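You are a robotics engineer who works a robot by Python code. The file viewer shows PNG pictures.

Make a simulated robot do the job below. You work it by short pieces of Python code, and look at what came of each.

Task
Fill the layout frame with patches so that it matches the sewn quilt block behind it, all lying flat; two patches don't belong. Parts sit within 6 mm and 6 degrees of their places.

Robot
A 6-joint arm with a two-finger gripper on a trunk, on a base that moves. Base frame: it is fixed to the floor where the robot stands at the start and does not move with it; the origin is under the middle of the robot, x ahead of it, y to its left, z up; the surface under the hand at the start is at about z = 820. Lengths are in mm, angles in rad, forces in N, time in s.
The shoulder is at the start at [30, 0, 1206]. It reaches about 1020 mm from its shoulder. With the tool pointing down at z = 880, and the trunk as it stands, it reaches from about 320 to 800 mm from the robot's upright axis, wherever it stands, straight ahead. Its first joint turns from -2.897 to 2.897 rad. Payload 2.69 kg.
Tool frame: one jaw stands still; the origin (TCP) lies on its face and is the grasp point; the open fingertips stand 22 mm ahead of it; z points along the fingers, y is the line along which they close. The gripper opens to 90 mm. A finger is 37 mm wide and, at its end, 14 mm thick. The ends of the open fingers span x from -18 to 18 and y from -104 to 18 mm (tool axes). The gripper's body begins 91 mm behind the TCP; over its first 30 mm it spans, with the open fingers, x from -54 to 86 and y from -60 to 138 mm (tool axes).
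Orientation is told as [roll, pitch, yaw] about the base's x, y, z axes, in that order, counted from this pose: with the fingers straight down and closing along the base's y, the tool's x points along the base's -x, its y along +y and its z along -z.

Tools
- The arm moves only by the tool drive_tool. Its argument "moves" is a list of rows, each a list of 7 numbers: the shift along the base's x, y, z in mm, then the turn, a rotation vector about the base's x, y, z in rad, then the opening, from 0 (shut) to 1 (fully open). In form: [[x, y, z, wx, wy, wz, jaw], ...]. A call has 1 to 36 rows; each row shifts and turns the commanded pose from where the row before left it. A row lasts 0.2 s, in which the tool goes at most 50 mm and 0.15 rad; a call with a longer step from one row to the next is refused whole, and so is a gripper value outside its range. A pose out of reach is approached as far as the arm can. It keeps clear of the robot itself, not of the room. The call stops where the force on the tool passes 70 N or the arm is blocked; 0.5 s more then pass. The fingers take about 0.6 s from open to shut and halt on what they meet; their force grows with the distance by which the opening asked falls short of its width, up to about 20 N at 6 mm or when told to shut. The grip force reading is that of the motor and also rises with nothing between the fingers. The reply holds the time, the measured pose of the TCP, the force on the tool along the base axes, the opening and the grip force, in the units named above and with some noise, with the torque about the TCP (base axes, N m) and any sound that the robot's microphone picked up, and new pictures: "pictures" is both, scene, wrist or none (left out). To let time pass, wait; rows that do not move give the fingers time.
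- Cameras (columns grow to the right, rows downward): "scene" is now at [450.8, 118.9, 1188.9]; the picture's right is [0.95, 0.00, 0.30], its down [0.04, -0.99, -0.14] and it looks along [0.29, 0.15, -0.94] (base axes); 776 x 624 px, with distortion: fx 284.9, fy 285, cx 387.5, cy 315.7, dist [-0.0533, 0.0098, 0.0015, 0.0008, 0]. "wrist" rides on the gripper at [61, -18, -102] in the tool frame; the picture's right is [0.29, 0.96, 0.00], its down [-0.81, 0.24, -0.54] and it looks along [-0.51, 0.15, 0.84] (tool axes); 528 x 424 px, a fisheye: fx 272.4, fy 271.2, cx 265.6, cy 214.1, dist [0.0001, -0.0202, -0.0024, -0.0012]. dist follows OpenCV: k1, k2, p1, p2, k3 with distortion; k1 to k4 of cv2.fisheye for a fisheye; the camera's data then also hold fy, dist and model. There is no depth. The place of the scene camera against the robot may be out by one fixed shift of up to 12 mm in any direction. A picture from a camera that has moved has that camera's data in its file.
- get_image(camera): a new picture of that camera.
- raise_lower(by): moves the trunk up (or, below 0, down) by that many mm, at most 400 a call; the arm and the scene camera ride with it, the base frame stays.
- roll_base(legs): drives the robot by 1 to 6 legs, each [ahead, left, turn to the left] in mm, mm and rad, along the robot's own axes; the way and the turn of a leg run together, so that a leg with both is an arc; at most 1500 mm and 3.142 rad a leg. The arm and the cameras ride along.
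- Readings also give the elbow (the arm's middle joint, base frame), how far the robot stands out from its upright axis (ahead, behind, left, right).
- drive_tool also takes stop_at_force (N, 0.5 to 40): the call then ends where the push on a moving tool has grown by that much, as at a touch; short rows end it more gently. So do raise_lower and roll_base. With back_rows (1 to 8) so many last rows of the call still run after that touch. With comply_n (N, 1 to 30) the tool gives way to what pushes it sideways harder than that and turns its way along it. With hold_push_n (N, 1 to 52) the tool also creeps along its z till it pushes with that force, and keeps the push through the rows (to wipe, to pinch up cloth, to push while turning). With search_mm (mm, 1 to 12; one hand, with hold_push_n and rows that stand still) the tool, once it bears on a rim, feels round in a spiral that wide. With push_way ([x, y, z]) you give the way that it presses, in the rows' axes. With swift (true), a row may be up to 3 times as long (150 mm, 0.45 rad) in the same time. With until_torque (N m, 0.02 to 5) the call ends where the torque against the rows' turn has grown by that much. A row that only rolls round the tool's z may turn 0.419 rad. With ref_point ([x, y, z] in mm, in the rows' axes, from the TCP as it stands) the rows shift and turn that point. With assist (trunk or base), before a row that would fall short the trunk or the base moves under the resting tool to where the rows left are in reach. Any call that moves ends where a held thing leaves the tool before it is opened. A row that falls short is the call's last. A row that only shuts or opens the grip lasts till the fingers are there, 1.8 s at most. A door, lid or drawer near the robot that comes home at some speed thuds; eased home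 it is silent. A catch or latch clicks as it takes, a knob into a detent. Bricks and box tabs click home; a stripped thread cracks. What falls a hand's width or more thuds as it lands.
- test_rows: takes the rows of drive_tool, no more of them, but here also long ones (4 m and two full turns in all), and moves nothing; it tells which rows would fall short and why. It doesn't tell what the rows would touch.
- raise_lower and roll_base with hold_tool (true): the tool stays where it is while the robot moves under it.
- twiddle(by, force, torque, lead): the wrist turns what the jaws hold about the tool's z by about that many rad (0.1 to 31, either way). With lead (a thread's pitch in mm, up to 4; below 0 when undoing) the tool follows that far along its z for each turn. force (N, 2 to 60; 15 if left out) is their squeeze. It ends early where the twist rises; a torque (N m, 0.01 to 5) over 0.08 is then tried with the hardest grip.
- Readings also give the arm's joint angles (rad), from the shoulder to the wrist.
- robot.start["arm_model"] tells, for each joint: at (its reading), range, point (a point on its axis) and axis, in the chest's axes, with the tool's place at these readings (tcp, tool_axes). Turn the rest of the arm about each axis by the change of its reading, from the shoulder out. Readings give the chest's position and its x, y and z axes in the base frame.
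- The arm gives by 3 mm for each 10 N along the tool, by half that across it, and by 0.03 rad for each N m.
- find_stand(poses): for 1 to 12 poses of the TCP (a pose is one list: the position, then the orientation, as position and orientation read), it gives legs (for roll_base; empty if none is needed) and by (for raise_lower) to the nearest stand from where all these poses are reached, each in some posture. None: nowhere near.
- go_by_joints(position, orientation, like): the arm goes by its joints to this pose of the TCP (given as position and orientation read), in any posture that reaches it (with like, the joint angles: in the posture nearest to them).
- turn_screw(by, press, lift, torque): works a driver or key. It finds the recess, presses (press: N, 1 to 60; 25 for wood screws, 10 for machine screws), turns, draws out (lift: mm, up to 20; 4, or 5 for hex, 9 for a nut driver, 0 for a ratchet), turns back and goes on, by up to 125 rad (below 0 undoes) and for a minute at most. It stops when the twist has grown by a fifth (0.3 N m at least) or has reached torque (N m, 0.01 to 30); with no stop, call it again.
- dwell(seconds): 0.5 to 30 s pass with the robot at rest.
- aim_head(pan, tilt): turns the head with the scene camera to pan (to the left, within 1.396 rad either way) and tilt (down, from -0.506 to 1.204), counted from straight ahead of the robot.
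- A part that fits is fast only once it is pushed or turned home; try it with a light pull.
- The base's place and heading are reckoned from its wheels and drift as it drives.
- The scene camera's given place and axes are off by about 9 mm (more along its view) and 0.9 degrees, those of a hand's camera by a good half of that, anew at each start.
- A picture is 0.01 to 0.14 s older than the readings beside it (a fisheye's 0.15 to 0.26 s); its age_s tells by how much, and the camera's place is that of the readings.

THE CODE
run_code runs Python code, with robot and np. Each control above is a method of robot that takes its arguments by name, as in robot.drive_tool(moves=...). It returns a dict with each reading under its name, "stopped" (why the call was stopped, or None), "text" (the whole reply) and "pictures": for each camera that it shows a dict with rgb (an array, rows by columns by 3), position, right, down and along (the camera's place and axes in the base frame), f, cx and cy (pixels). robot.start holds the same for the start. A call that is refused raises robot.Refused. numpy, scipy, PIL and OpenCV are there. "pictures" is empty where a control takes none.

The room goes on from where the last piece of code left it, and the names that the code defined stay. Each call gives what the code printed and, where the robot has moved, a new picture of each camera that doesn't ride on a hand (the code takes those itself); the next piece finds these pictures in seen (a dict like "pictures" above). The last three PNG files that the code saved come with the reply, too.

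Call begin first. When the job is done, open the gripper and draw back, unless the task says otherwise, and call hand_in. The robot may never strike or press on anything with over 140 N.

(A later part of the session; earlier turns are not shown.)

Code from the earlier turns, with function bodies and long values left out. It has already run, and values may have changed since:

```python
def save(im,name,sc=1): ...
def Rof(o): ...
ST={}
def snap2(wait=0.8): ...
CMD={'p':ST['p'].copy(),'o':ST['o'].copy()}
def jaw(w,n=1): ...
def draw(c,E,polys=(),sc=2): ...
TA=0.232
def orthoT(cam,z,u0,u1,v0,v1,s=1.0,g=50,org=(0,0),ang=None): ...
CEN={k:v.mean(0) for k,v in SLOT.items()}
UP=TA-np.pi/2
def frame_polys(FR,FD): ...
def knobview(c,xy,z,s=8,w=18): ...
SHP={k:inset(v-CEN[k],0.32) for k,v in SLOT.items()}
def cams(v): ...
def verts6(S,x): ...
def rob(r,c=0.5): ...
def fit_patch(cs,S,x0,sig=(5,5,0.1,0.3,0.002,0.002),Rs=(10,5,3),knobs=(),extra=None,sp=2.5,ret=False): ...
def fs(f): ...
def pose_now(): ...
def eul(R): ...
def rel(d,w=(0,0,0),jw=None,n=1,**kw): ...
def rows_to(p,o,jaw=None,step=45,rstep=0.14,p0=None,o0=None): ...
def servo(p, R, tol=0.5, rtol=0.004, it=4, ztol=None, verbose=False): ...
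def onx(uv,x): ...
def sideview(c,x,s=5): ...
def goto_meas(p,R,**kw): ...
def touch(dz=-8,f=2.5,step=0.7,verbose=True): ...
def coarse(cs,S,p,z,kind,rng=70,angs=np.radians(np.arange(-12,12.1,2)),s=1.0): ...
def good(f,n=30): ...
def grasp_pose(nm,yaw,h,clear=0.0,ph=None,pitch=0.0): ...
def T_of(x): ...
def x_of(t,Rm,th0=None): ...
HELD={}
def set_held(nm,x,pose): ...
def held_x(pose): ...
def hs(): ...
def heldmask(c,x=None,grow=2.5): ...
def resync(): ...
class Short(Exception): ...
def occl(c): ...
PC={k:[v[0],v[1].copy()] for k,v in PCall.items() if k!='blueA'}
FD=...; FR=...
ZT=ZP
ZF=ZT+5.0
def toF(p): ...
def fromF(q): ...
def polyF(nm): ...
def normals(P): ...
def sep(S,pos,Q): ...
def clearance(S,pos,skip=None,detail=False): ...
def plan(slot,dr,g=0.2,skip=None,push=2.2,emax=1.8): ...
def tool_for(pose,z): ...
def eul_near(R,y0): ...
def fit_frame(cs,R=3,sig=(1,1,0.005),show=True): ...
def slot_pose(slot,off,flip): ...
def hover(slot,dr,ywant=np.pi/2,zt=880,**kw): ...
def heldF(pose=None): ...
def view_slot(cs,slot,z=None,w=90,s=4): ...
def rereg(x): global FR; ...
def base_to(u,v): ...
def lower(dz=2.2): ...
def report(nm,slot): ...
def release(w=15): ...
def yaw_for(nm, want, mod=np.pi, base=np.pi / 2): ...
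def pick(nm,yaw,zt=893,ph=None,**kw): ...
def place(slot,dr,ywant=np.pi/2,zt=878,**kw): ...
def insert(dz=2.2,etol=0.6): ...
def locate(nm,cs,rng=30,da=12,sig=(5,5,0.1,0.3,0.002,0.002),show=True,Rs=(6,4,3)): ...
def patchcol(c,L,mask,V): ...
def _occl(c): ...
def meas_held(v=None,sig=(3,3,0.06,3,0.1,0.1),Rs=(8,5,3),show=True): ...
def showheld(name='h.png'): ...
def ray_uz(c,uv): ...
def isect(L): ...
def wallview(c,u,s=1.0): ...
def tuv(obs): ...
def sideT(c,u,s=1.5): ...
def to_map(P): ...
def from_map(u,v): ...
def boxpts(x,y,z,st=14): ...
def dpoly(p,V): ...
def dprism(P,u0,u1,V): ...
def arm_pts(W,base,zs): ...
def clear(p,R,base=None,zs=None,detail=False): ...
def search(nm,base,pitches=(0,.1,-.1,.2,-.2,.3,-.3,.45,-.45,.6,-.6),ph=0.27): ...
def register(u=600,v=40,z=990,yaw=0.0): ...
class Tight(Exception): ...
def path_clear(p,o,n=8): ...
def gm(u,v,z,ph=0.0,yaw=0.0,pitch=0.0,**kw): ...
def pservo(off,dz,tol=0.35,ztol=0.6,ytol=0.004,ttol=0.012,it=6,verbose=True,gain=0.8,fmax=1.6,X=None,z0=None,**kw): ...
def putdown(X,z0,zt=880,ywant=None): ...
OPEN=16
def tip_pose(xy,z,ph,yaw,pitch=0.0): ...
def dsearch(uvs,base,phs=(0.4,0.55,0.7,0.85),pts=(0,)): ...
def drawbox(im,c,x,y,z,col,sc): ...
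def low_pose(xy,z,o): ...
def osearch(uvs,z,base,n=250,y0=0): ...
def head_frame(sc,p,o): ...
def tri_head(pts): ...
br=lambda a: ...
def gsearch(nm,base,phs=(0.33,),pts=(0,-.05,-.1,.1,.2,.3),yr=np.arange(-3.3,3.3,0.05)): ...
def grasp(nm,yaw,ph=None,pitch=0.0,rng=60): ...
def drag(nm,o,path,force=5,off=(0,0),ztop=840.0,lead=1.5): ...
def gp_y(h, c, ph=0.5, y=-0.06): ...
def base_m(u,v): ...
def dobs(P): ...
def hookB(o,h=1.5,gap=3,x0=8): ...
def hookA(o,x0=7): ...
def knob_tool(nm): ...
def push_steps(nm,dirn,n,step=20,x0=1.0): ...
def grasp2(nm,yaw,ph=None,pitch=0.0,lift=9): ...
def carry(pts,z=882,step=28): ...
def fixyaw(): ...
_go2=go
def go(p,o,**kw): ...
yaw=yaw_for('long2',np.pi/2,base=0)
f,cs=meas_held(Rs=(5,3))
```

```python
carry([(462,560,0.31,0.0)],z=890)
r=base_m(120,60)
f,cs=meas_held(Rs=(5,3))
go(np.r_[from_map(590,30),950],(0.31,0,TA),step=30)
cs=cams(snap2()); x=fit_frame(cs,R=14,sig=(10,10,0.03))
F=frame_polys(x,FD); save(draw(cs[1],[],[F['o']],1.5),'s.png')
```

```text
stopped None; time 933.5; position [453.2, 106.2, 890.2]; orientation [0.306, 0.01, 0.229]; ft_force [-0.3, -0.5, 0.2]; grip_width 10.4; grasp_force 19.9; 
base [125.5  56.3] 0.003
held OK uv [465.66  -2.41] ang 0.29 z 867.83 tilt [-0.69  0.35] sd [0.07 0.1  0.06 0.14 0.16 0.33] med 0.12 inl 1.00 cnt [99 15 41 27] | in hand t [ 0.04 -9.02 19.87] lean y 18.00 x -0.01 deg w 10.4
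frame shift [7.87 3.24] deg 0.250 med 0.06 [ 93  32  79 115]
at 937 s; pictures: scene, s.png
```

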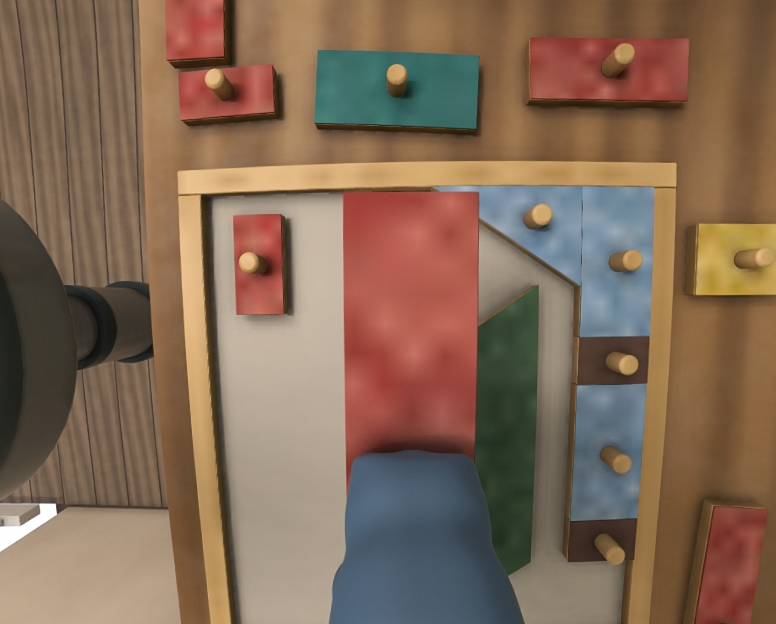

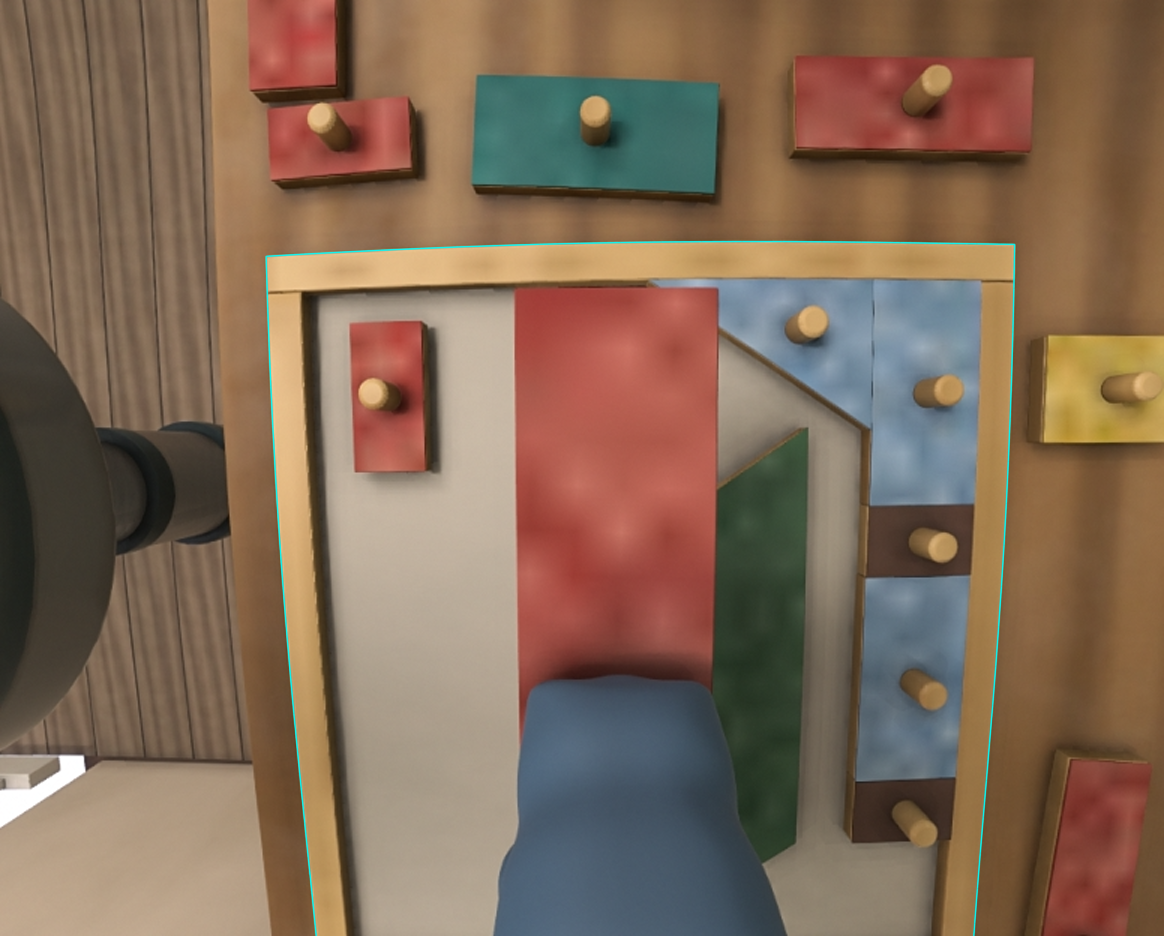

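```python
rereg(x)
print({k:np.round(v,1) for k,v in CEN.items()})
print(HELD)
print({k:v for k,v in PC.items()})
```

```text
{'doorL': array([-140.,  -92.]), 'door': array([-96., -92.]), 'doorR': array([-52., -92.]), 'sill': array([  64., -124.]), 'w1': array([-16., -72.]), 'y1': array([ 24., -72.]), 'w2': array([ 64., -72.]), 'y2': array([104., -72.]), 'w3': array([144., -72.]), 'crect': array([-96., -20.]), 'band': array([ 64., -20.]), 'triL': array([-138.7,   64. ]), 'gable': array([-96.,  32.]), 'roof': array([32., 48.]), 'triR': array([138.7,  64. ]), 'sky1': array([-112.,  120.]), 'ch1': array([-48., 120.]), 'sky2': array([ 16., 120.]), 'ch2': array([ 80., 120.]), 'sky3': array([128., 120.])}
{'nm': 'long2', 't': array([ 0.04141639, -9.02169855, 19.86711977]), 'R': array([[-0.00692546, -0.99997601, -0.00011959],
       [-0.95105814,  0.00654973,  0.30894259],
       [-0.30893439,  0.00225331, -0.95108068]])}
{'ctri': ['gable', array([ 673.18042944, -151.46315814,   -2.86354258])], 'crect': ['crect', array([ 545.5447998 , -208.91870888,   -1.32017756])], 'brownR': ['ch1', array([694.75383427, 228.73623347,  -1.31967859])], 'redR': ['w1', array([663.06450357, -44.42105927,  -1.44521611])], 'greenX': ['y1', array([781.92386955, -57.57131658,  -1.43543525])], 'teal': ['door', array([518.2828879 , 364.15581355,  -1.3768339 ])], 'redL': ['w1', array([410.60145756, 339.27999481,  -1.29388588])], 'blueB': ['sky1', array([709.98354235, 166.9877868 ,  -1.3191812 ])], 'yelL': ['y1', array([417.31256429, 489.38025101,  -1.34640198])], 'long1': ['band', array([839.09880489,  53.29164616,  -1.40031869])], 'roof': ['roof', array([618.96617177, 128.85953969,  -1.31676042])], 'blueA': ['sky1', array([679.16601956, 289.98581918,   1.81947993])], 'brownF': ['ch2', array([726.24484604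, 105.42461717,   1.81575441])], 'yelF': ['y2', array([766.79962891, 314.67794458,  -1.32441609])], 'redF1': ['doorL', array([646.28395193, 410.34712568,   1.8190985 ])], 'redF2': ['doorR', array([372.93795997, 407.00330131,  -2.89758039])], 'purple': ['door', array([886.6931351 , 449.52918597,   0.34625996])], 'triF': ['triL', array([619.00142915, 301.96028969,  -1.31994455])], 'sky3': ['sky3', array([366.44750989, 665.87794798,  -1.36514477])], 'triN': ['triR', array([350.73592329, 580.00479914,   1.66410952])], 'long2': ['sill', array([525.26624705, 732.50651955,   0.26627552])], 'red3': ['w3', array([460.02654659, 235.31714049,   0.25048888])]}
at 937 s; pictures: none, as the robot has not moved
```

```python
f,cs=hover('sill',(1,-1),0,878)
print(heldF()); showheld()
```

```text
plan sill target [ 0.6 -0.6] {'R': 0.27, 'B': 0.22} entry [-1.  1.] {'R': 1.87, 'B': 1.82}
held OK uv [487.61 -53.58] ang 1.41 z 848.50 tilt [0.14 0.04] sd [0.07 0.09 0.06 0.13 0.15 0.3 ] med 0.12 inl 1.00 cnt [101  15  48  30] | in hand t [-0.01 -9.02 19.83] lean y 18.12 x -0.04 deg w 10.4
frame shift [-0.1   0.08] deg -0.032 med 0.07 [58 22  0  0]
[-1.6   1.7   0.38 16.    0.14  0.04]
at 941 s; pictures: scene, h.png
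```

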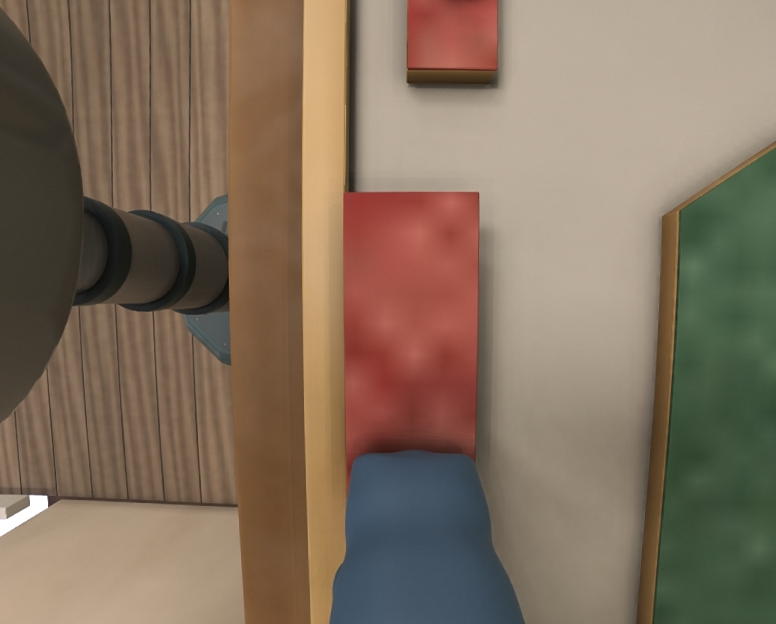

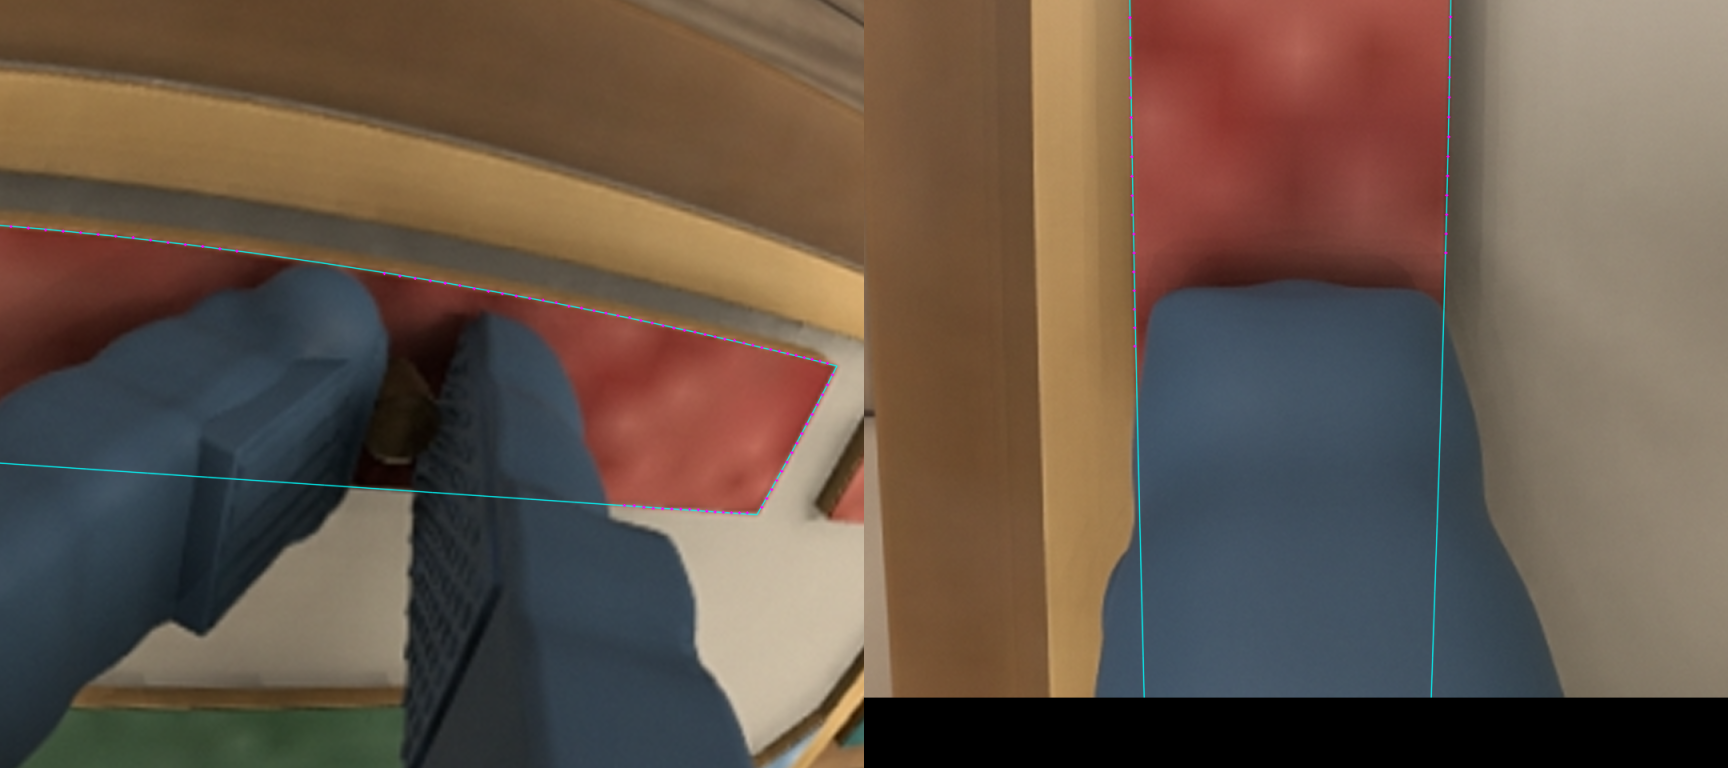

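```python
f,cs=insert()
save(view_slot(cs,'sill',w=130,s=3),'a.png')
```

```text
entry [-0.93  0.42 -0.11  9.96  0.17  0.11]
down  [-1.25 -0.01 -0.15  1.34  0.18  0.14]
home  True [ 0.52 -0.35 -0.1   2.56  0.17  0.11] [0.19, -0.04, -0.78]
open 15.0 [0.27, -0.1, -0.1] [ 1.03 -0.59 -0.1   2.61  0.2   0.17]
long2 OK uv [485.67 -56.04] ang 1.17 z 832.09 tilt [ 0.14 -0.32] sd [0.08 0.11 0.08 0.18 0.23 0.44] med 0.21 inl 0.79 cnt [67 15 62 30] moved 0.31
frame shift [-0.16  0.11] deg -0.027 med 0.06 [65 22  0  0]
>> sill off [ 0.82 -0.28] deg 0.13 {'R': 0.0, 'B': 0.31}
at 951 s; pictures: scene, a.png
```

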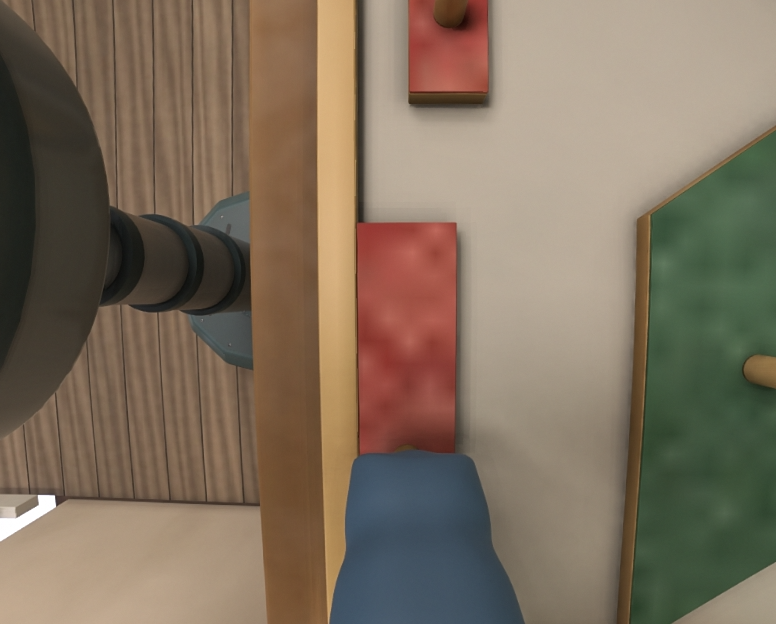

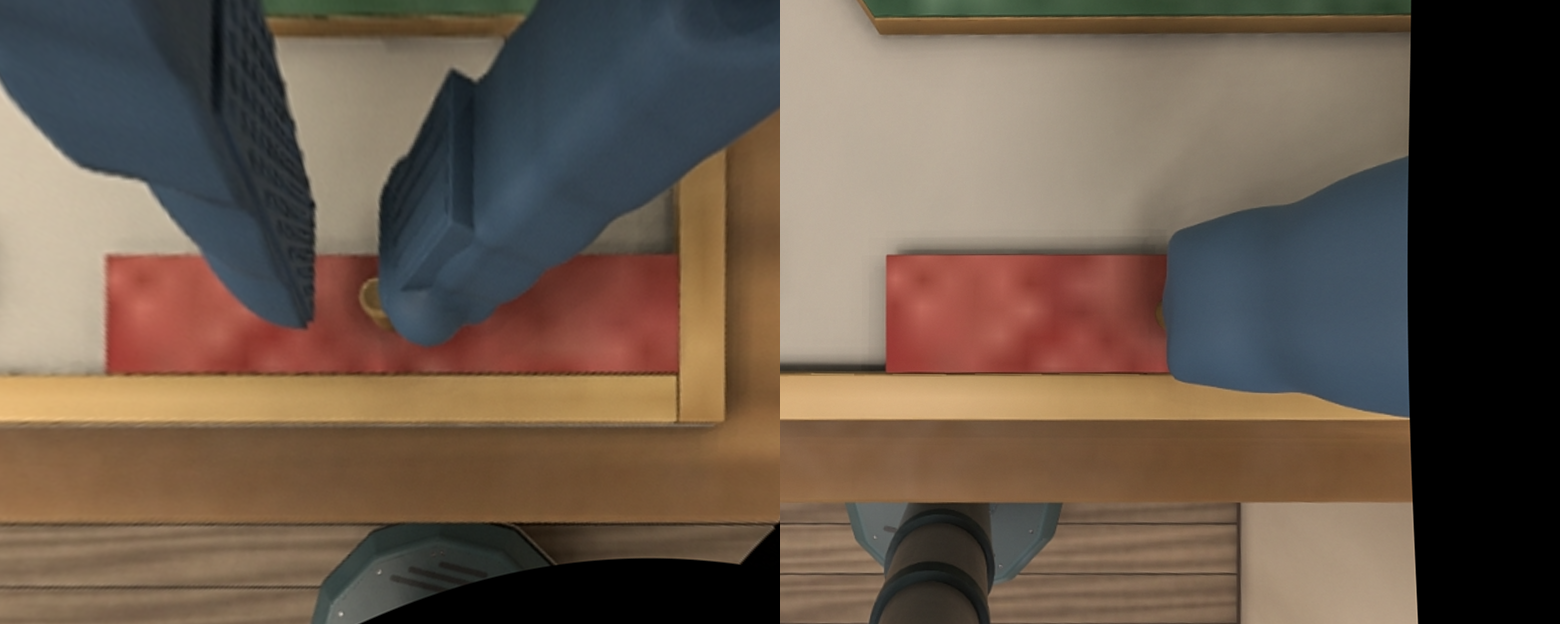

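```python
rel((0,0,60))
gm(560,120,1030,0,0)
cs=cams(snap2()); x=fit_frame(cs,R=8,sig=(5,5,0.02))
print(ST['r']['robot x, y, heading'],ST['r']['chest position'])
save(orthoT(cs[1],ZF,380,1000,-420,680,1.4,50),'a.png')
save(cs[0]['rgb'],'w.png',2)
```

```text
frame shift [ 0.6  -0.21] deg -0.083 med 0.07 [115   0  87  41]
[109.1, 84.0, 0.003] [112.5, 88.0, 1205.5]
at 955 s; pictures: scene, a.png, w.png
```

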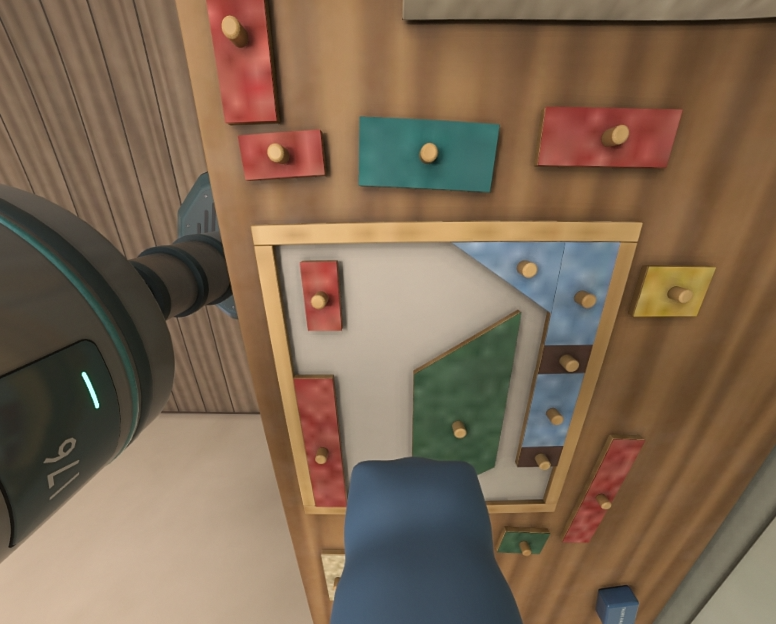

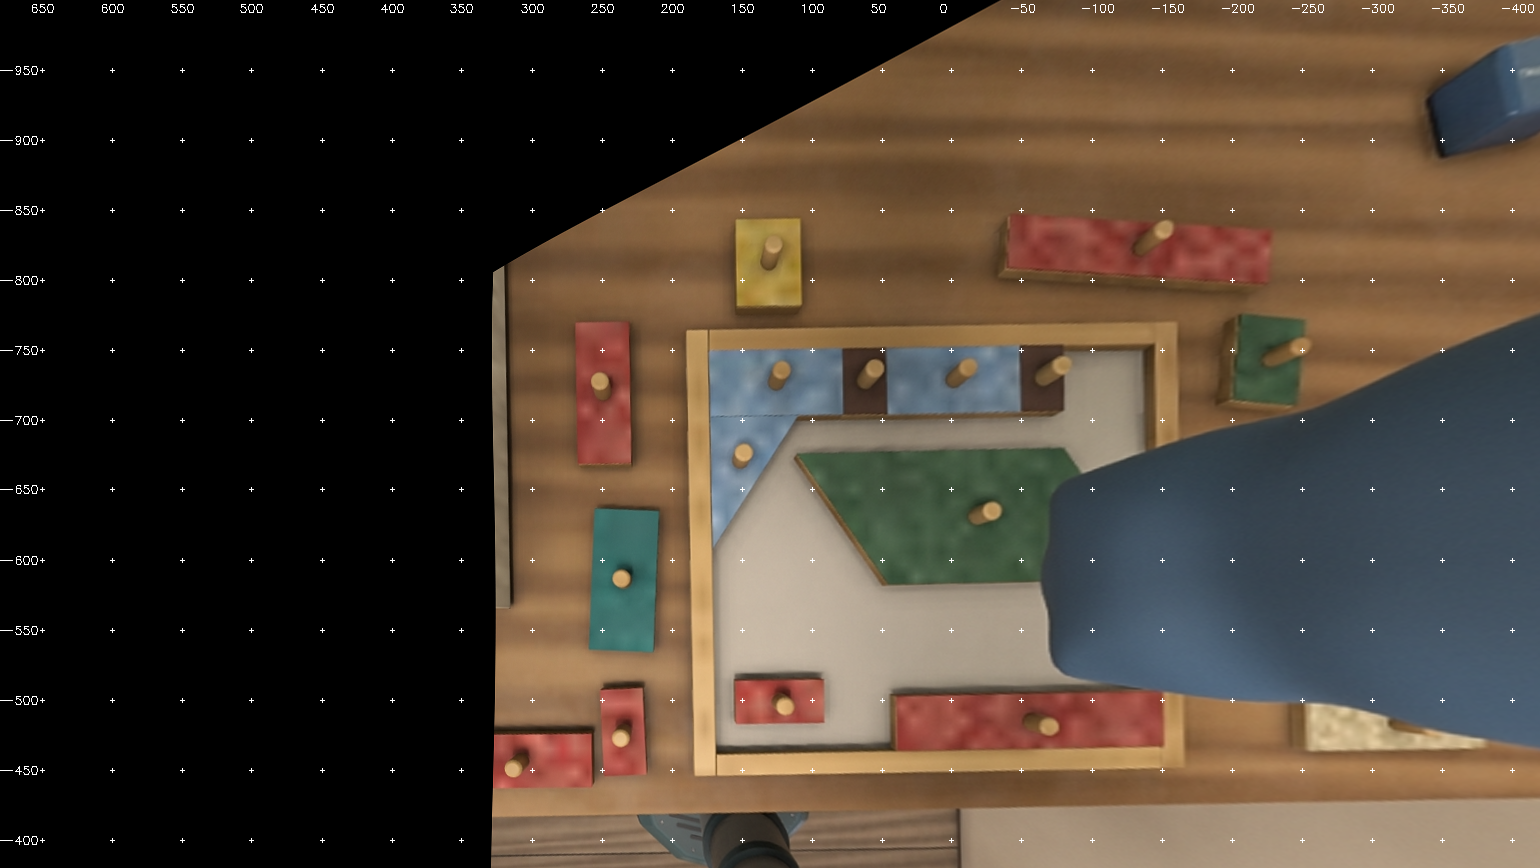

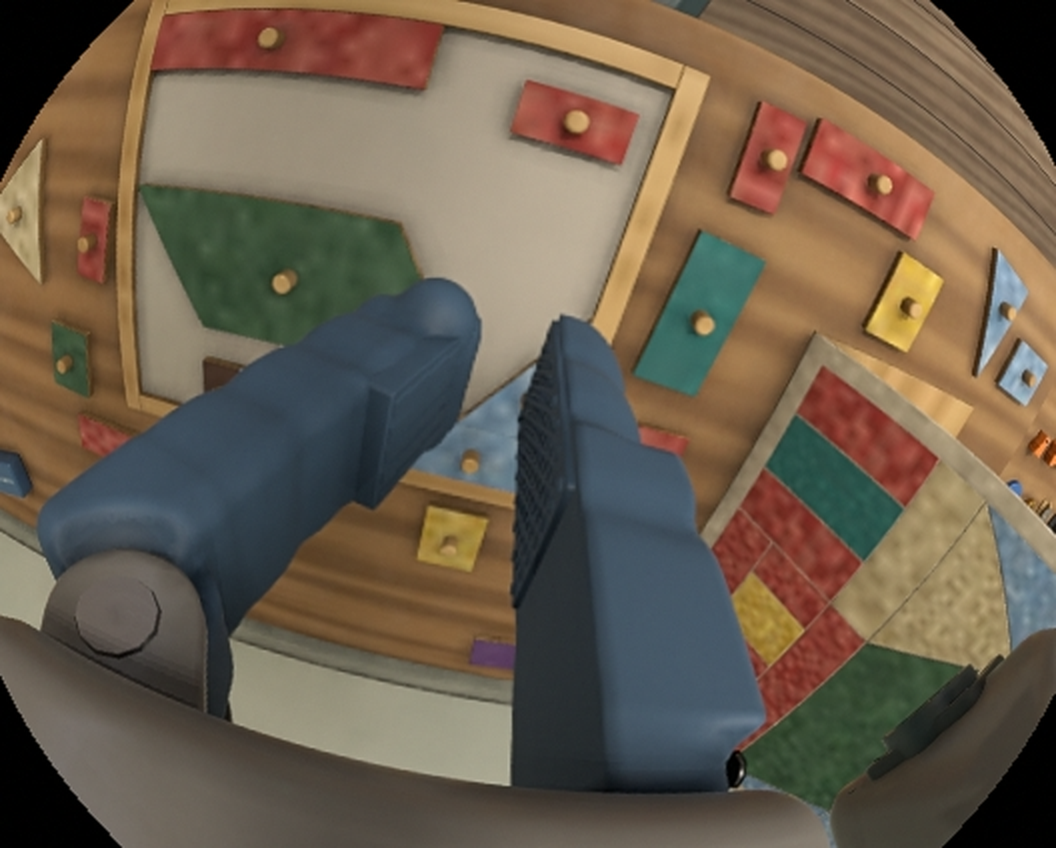

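```python
rereg(x)
for nm in ['red3','teal','redL','redF1','yelF','roof','long1']:
    locate(nm,cs,12)
for b in [(125,250),(125,350),(125,420)]:
    bb=from_map(*b)
    for nm,ys in [('sky3',[2.36,-0.79,3.1,-3.1]),('triN',[0,-0.79,3.1,2.36,-1.2]),('yelL',[0,0.79,1.57,2.36,3.1,-0.79,-1.57])]:
        print(b,nm,[(y,round(float(clear(*grasp_pose(nm,TA+y,0,0),bb)))) for y in ys])
print(ST['r']['joint angles'])
```

```text
red3 OK uv [499.2  123.14] ang 90.83 z 832.33 tilt [-0.   -0.01] sd [0.1  0.16 0.28 0.25 0.11 0.11] med 0.14 inl 0.95 cnt [22 48 15 48] moved 2.59
teal OK uv [586.42 235.39] ang -2.30 z 827.29 tilt [ 0.02 -0.02] sd [0.11 0.09 0.14 0.22 0.11 0.11] med 0.15 inl 1.00 cnt [36 80 36 80] moved 1.97
redL OK uv [475.61 235.88] ang 2.60 z 827.24 tilt [ 0. -0.] sd [0.15 0.11 0.29 0.26 0.11 0.11] med 0.14 inl 1.00 cnt [22 48 22 43] moved 2.18
redF1 OK uv [723.16 250.48] ang 180.93 z 827.45 tilt [-0.   -0.01] sd [0.22 0.14 0.19 0.28 0.11 0.11] med 0.07 inl 1.00 cnt [15 42 29 40] moved 0.57
yelF BAD uv [818.64 129.58] ang 0.92 z 827.18 tilt [ 0.01 -0.  ] sd [0.37 0.14 0.4  0.27 0.11 0.11] med 0.18 inl 1.00 cnt [18 48 18 48] moved 0.55
roof OK uv [631.45 -17.16] ang 1.23 z 832.70 tilt [-0.04 -0.06] sd [0.13 0.19 0.09 0.24 0.1  0.1 ] med 0.14 inl 0.97 cnt [110  49  98  58] moved 0.5
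long1 BAD uv [ 827.91 -140.39] ang -3.63 z 827.55 tilt [ 0.01 -0.05] sd [0.44 0.53 0.24 0.3  0.11 0.11] med 0.12 inl 1.00 cnt [75  0 65 15] moved 1.69
(125, 250) sky3 [(2.36, 53), (-0.79, 45), (3.1, 15), (-3.1, 12)]
(125, 250) triN [(0, 36), (-0.79, 28), (3.1, 45), (2.36, -2), (-1.2, 2)]
(125, 250) yelL [(0, 1), (0.79, -4), (1.57, -5), (2.36, -27), (3.1, -19), (-0.79, -5), (-1.57, -6)]
(125, 350) sky3 [(2.36, 55), (-0.79, 43), (3.1, 15), (-3.1, 12)]
(125, 350) triN [(0, 36), (-0.79, 28), (3.1, 45), (2.36, -2), (-1.2, 2)]
(125, 350) yelL [(0, 1), (0.79, -4), (1.57, -5), (2.36, -27), (3.1, -19), (-0.79, -5), (-1.57, -6)]
(125, 420) sky3 [(2.36, 55), (-0.79, 42), (3.1, 15), (-3.1, 12)]
(125, 420) triN [(0, 36), (-0.79, 28), (3.1, 45), (2.36, -2), (-1.2, 2)]
(125, 420) yelL [(0, 1), (0.79, -4), (1.57, -5), (2.36, -27), (3.1, -19), (-0.79, -5), (-1.57, -6)]
[-0.394, 0.367, 0.0, 2.231, -0.009, 0.538, 0.169]
at 955 s; pictures: none, as the robot has not moved
```

```python
def slot_tool(slot,yaw,h=0,ph=0.31):
    R=Rof((ph,0,TA+yaw)); yh=np.array([-np.sin(TA+yaw),np.cos(TA+yaw),0])
    tip=np.r_[fromF(np.r_[CEN[slot],0])[:2],ZF+h]+yh*10
    return tip-22*R[:,2],R
for b in [(125,150),(125,200),(125,250),(150,200)]:
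    bb=from_map(*b)
    print(b,'sky3 pick',clear(*grasp_pose('sky3',TA+2.36,0,0),bb,detail=True),'place',clear(*slot_tool('sky3',2.36),bb,detail=True),clear(*slot_tool('sky3',2.36,50),bb,detail=True))
    print('   triN',[(y,round(float(clear(*grasp_pose('triN',TA+y,0,0),bb)))) for y in (0,-.79,3.1,2.8)],'place',[(y,round(float(clear(*slot_tool('triR',y),bb)))) for y in (0,0.5,1.05,1.57,2.2,3.1,-0.5,-1.57)])
print(SHP['triR'],PC['triN'],UP,FR)
gsearch('yelL',(125,200),phs=(0.31,),pts=(0,-.1,.1,-.2,.2,-.3,.3))
```

```text
(125, 150) sky3 pick {'arm-easel': 43, 'body-easel': 55, 'head-easel': 60} place {'body-table': 77, 'head-table': 98, 'arm-table': 181} {'body-table': 127, 'head-table': 148, 'body-wall': 188}
   triN [(0, 36), (-0.79, 28), (3.1, 45), (2.8, 27)] place [(0, 77), (0.5, 77), (1.05, 77), (1.57, 77), (2.2, 77), (3.1, 77), (-0.5, 77), (-1.57, 77)]
(125, 200) sky3 pick {'arm-easel': 49, 'body-easel': 55, 'head-easel': 60} place {'body-table': 77, 'head-table': 98, 'arm-table': 181} {'body-table': 127, 'head-table': 148, 'body-wall': 188}
   triN [(0, 36), (-0.79, 28), (3.1, 45), (2.8, 27)] place [(0, 77), (0.5, 77), (1.05, 77), (1.57, 77), (2.2, 77), (3.1, 77), (-0.5, 77), (-1.57, 77)]
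(125, 250) sky3 pick {'arm-easel': 53, 'body-easel': 55, 'head-easel': 60} place {'body-table': 77, 'head-table': 98, 'arm-table': 181} {'body-table': 127, 'head-table': 148, 'body-wall': 188}
   triN [(0, 36), (-0.79, 28), (3.1, 45), (2.8, 27)] place [(0, 77), (0.5, 77), (1.05, 77), (1.57, 77), (2.2, 77), (3.1, 77), (-0.5, 77), (-1.57, 77)]
(150, 200) sky3 pick {'arm-easel': 49, 'body-easel': 55, 'head-easel': 60} place {'body-table': 77, 'head-table': 98, 'arm-table': 181} {'body-table': 127, 'head-table': 148, 'body-wall': 188}
   triN [(0, 36), (-0.79, 28), (3.1, 45), (2.8, 27)] place [(0, 77), (0.5, 77), (1.05, 77), (1.57, 77), (2.2, 77), (3.1, 77), (-0.5, 77), (-1.57, 77)]
[[ 21.01333333 -62.9431118 ]
 [ 21.01333333  31.68      ]
 [-42.0687412   31.68      ]] ['triR', array([351.2968614 , 579.71571499,   1.66266758])] -1.3387963267948966 [589.86712279 150.04830677  -1.32223957]
   yelL roll 0.31 pitch 0 yaw 0.25 {'body-easel': 5, 'head-easel': 7, 'fing-easel': 7}
   yelL roll 0.31 pitch -0.1 yaw 0.10 {'head-easel': 17, 'body-easel': 17, 'fing-easel': 18}
   yelL roll 0.31 pitch 0.1 yaw -2.55 {'body-easel': 11, 'head-easel': 12, 'fing-easel': 17}
   yelL roll 0.31 pitch -0.2 yaw -0.00 {'fing-easel': 25, 'head-easel': 25, 'body-easel': 28}
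   yelL roll 0.31 pitch 0.2 yaw -2.40 {'head-easel': 17, 'body-easel': 19, 'fing-easel': 20}
   yelL roll 0.31 pitch -0.3 yaw -0.15 {'fing-easel': 31, 'head-easel': 32, 'body-easel': 38}
   yelL roll 0.31 pitch 0.3 yaw -2.30 {'fing-easel': 23, 'body-easel': 24, 'head-easel': 25}
at 955 s; pictures: none, as the robot has not moved
```

```python
gm(560,60,990,0,0)
base_m(122,165)
cs=register(600,70,990,0)
def pcheck(W,base=None):
    out=[]
    for a,b in zip(W[:-1],W[1:]):
        a=np.array(a,float); b=np.array(b,float); best=None
        for t in np.linspace(0,1,11):
            w=a+(b-a)*t; p=np.r_[from_map(w[0],w[1]),w[2]]; R=Rof((w[3],0,TA+w[4])); c=clear(p,R,base)
            if best is None or c<best[0]: best=(c,round(t,1),clear(p,R,base,detail=True))
        out.append(best[1:])
    return out
for o in pcheck([(560,150,893,0.31,1.57),(470,200,893,0.0,1.57),(450,380,893,0.0,1.57),(460,520,893,0.1,2.0),(505,560,893,0.31,2.36)]): print(o)
print()
for o in pcheck([(560,100,893,0.31,2.36),(470,130,893,0.15,2.36),(440,300,893,0.15,2.36),(440,480,893,0.15,2.36),(505,560,893,0.31,2.36)]): print(o)
```

```text
stopped None; time 957.4; position [509.6, 289.5, 991.2]; orientation [-0.006, -0.001, 0.231]; ft_force [-0.5, -0.1, 0.2]; grip_width 15.0; grasp_force 0.0; 
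base [127.6 168.8] -0.004
frame shift [-1.61  0.22] deg 0.064 med 0.07 [101   0  87 139]
(np.float64(0.0), {'body-table': 117, 'head-table': 138, 'fing-easel': 164})
(np.float64(0.8), {'fing-easel': 41, 'body-easel': 49, 'arm-easel': 110})
(np.float64(0.9), {'body-easel': 12, 'arm-easel': 29, 'fing-easel': 82})
(np.float64(0.0), {'body-easel': 16, 'arm-easel': 32, 'fing-easel': 96})

(np.float64(0.0), {'body-table': 117, 'head-table': 138, 'fing-easel': 175})
(np.float64(1.0), {'fing-easel': 64, 'body-easel': 76, 'arm-easel': 116})
(np.float64(0.9), {'body-easel': 9, 'arm-easel': 36, 'fing-easel': 84})
(np.float64(0.0), {'body-easel': 18, 'arm-easel': 39, 'fing-easel': 95})
at 960 s; pictures: scene
```

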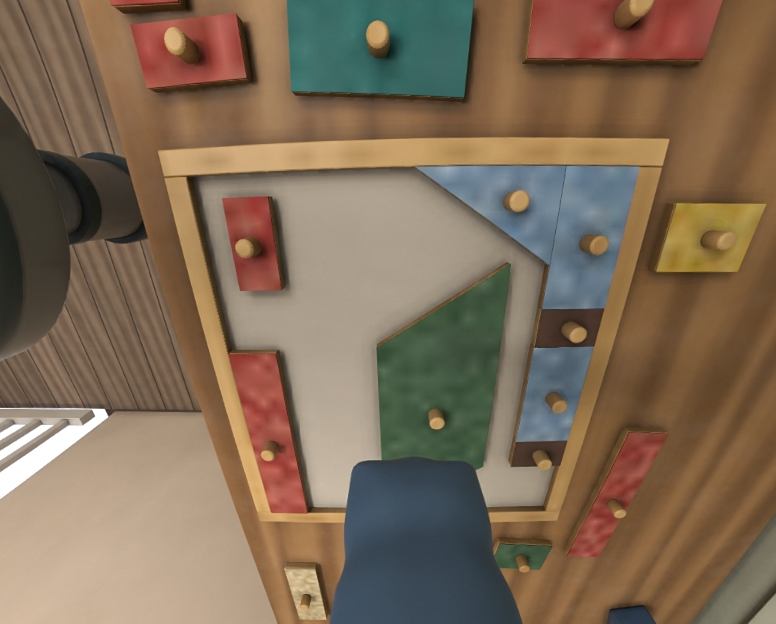

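```python
W=[(560,100,900,0.2,2.36),(480,200,893,0.1,2.36),(420,350,893,0.1,2.36),(410,480,893,0.15,2.36),(440,560,893,0.25,2.36),(500,560,893,0.31,2.36)]
pc=pcheck(W)
for o in pc: print(o)
assert min(min(o[1].values()) for o in pc)>=25
jaw(OPEN)
for w in W[:-1]: 
    r=gm(*w); assert not r['stopped']
cs=cams(snap2()); 
for nm in ['sky3','triN','yelL']: locate(nm,cs,12)
save(cs[0]['rgb'],'w.png',2)
print(ST['r']['joint angles'])
```

```text
(np.float64(1.0), {'fing-easel': 107, 'body-easel': 125, 'head-table': 131})
(np.float64(0.7), {'fing-easel': 66, 'body-easel': 79, 'arm-easel': 124})
(np.float64(0.8), {'body-easel': 38, 'arm-easel': 65, 'fing-easel': 99})
(np.float64(0.0), {'body-easel': 42, 'arm-easel': 67, 'fing-easel': 116})
(np.float64(1.0), {'head-easel': 51, 'arm-easel': 60, 'body-easel': 62})
sky3 OK uv [508.74 565.35] ang -1.71 z 827.60 tilt [ 0.01 -0.03] sd [0.07 0.07 0.18 0.13 0.11 0.11] med 0.07 inl 1.00 cnt [28 36 48 19] moved 1.28
triN OK uv [473.55 485.52] ang 171.90 z 827.50 tilt [ 0.   -0.01] sd [0.07 0.06 0.09 0.12 0.11 0.1 ] med 0.05 inl 1.00 cnt [65 48 76] moved 1.45
yelL OK uv [517.68 381.39] ang -0.55 z 827.47 tilt [ 0. -0.] sd [0.32 0.23 0.38 0.28 0.11 0.11] med 0.05 inl 1.00 cnt [18  6  4 24] moved 1.09
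[-1.164, 0.864, 0.0, 1.789, 0.054, 0.738, -1.473]
at 971 s; pictures: scene, w.png
```

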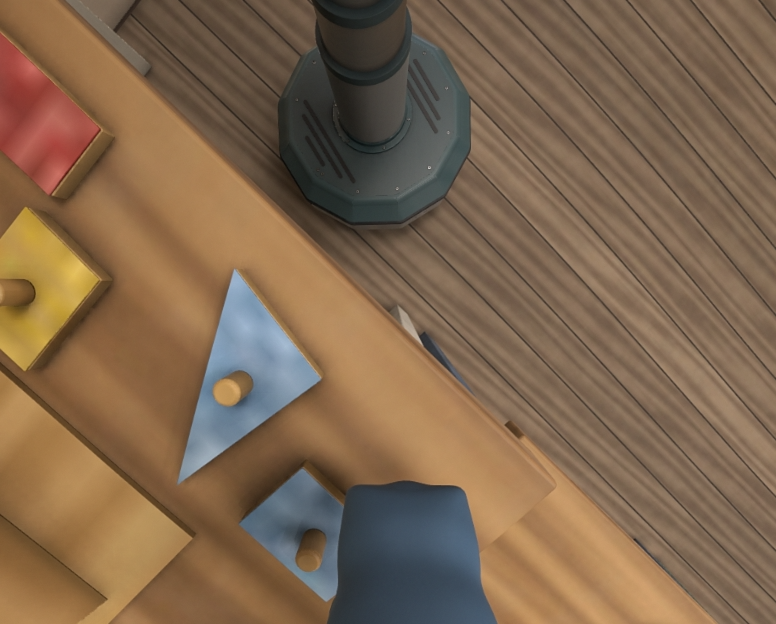

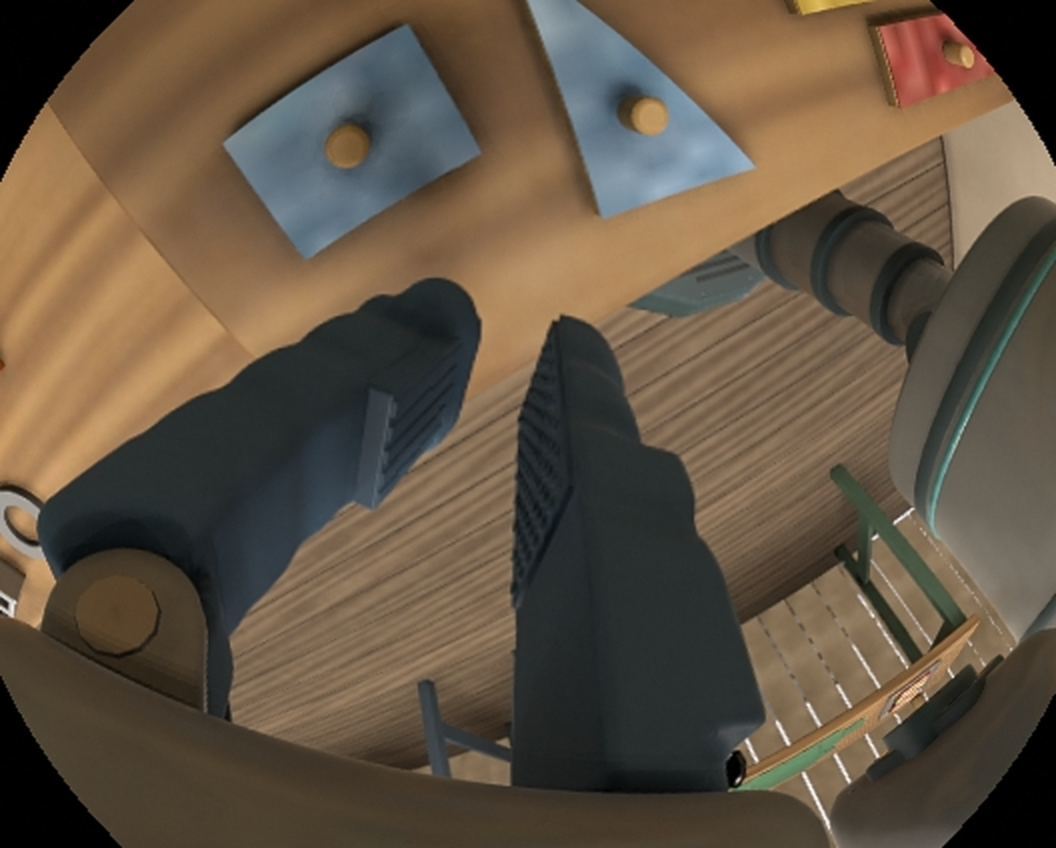

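```python
f,cs=pick('sky3',TA+2.36)
showheld()
```

```text
sky3 OK uv [508.78 565.42] ang -1.66 z 827.60 tilt [-0. -0.] sd [0.06 0.07 0.18 0.13 0.11 0.11] med 0.08 inl 1.00 cnt [32 34 24  4] moved 0.08
tip height 0.25 push 3.1 width 10.4 force 18.1
held OK uv [507.13 562.53] ang -1.36 z 835.36 tilt [ 0.05 -0.07] sd [0.07 0.07 0.15 0.11 0.35 0.36] med 0.16 inl 1.00 cnt [25 30 14  7] | in hand t [-0.62 -8.58 19.35] lean y 17.77 x 0.11 deg w 10.4
held OK uv [507.12 562.53] ang -1.37 z 835.37 tilt [ 0.07 -0.08] sd [0.07 0.07 0.15 0.11 0.34 0.36] med 0.15 inl 1.00 cnt [25 30 14  7] | in hand t [-0.63 -8.58 19.35] lean y 17.79 x 0.10 deg w 10.4
at 991 s; pictures: scene, h.png
```

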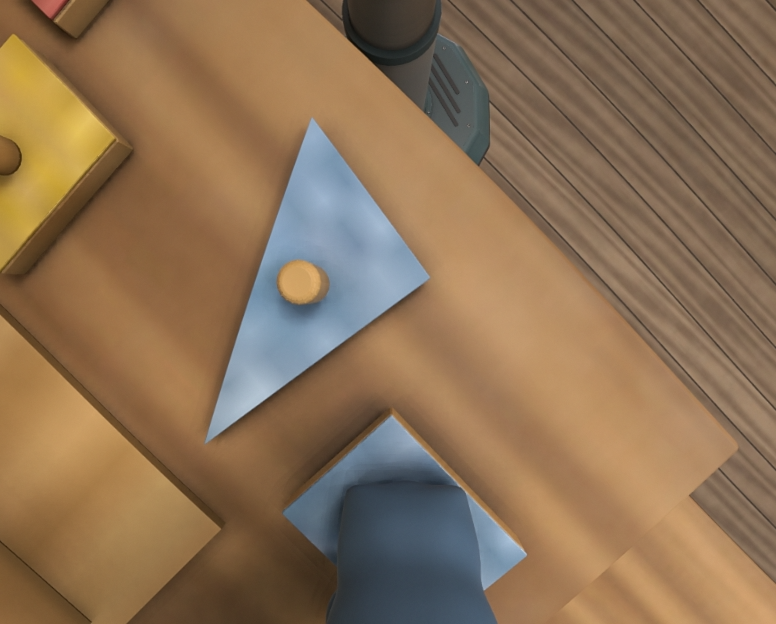

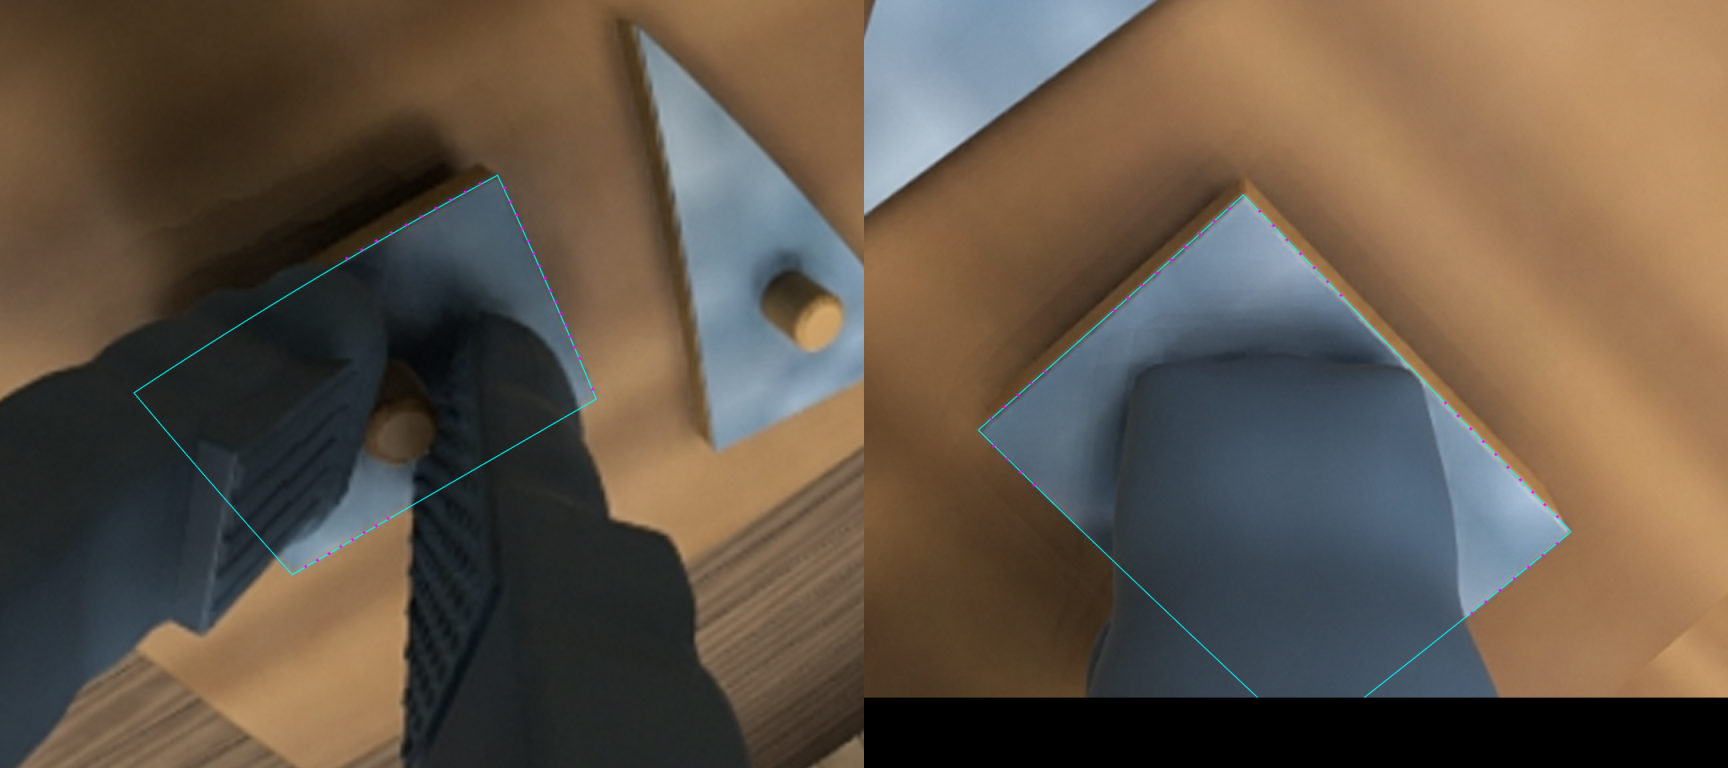

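```python
W=[(505,560,882,0.31,2.36),(460,560,882,0.15,2.36),(440,490,882,0.05,2.36),(440,380,882,0.05,2.36),(490,220,882,0.2,2.36),(560,100,882,0.31,2.36)]
pc=pcheck(W)
for o in pc: print(o)
assert min(min(o[1].values()) for o in pc)>=20
rel((0,0,882-CMD['p'][2]),n=3)
carry([(w[0],w[1],w[3],w[4]) for w in W[1:]])
f,cs=hover('sky3',(1,1),2.36,878); print(heldF()); showheld()
```

```text
(np.float64(0.0), {'head-easel': 49, 'arm-easel': 55, 'body-easel': 61})
(np.float64(1.0), {'body-easel': 26, 'arm-easel': 52, 'fing-easel': 104})
(np.float64(0.2), {'body-easel': 18, 'arm-easel': 51, 'fing-easel': 90})
(np.float64(0.4), {'fing-easel': 39, 'body-easel': 52, 'arm-easel': 98})
(np.float64(0.0), {'fing-easel': 78, 'body-easel': 91, 'body-table': 115})
Traceback (most recent call last):
  File "code100", line 4, in <module>
    assert min(min(o[1].values()) for o in pc)>=20
           ^^^^^^^^^^^^^^^^^^^^^^^^^^^^^^^^^^^^^^^
AssertionError
at 991 s; pictures: none, as the robot has not moved
```

```python
W=[(505,560,882,0.31,2.36),(455,560,882,0.15,2.36),(432,490,882,0.05,2.36),(432,380,882,0.05,2.36),(490,220,882,0.2,2.36),(560,100,882,0.31,2.36)]
pc=pcheck(W)
for o in pc: print(o)
assert min(min(o[1].values()) for o in pc)>=20
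rel((0,0,882-CMD['p'][2]),n=3)
carry([(w[0],w[1],w[3],w[4]) for w in W[1:]])
f,cs=hover('sky3',(1,1),2.36,878); print(heldF()); showheld()
```

```text
(np.float64(0.0), {'head-easel': 49, 'arm-easel': 55, 'body-easel': 61})
(np.float64(1.0), {'body-easel': 32, 'arm-easel': 60, 'fing-easel': 109})
(np.float64(0.2), {'body-easel': 26, 'arm-easel': 59, 'fing-easel': 95})
(np.float64(0.4), {'fing-easel': 43, 'body-easel': 55, 'arm-easel': 100})
(np.float64(0.0), {'fing-easel': 78, 'body-easel': 91, 'body-table': 115})
plan sky3 target [0.6 0.6] {'R': 0.27, 'T': 0.22, 'ch2': 3.55} entry [-1. -1.] {'R': 1.87, 'T': 1.82, 'ch2': 1.95}
held OK uv [ 729.38 -112.28] ang 1.25 z 848.31 tilt [ 0.34 -0.32] sd [0.08 0.09 0.2  0.15 0.68 0.43] med 0.15 inl 1.00 cnt [18 20 14  0] | in hand t [-0.48 -8.69 19.53] lean y 18.29 x -0.02 deg w 10.4
frame shift [-0.2   0.06] deg -0.010 med 0.05 [ 0 75  5  0]
[-1.59 -1.6   0.23 15.81  0.34 -0.32]
at 1004 s; pictures: scene, h.png
```

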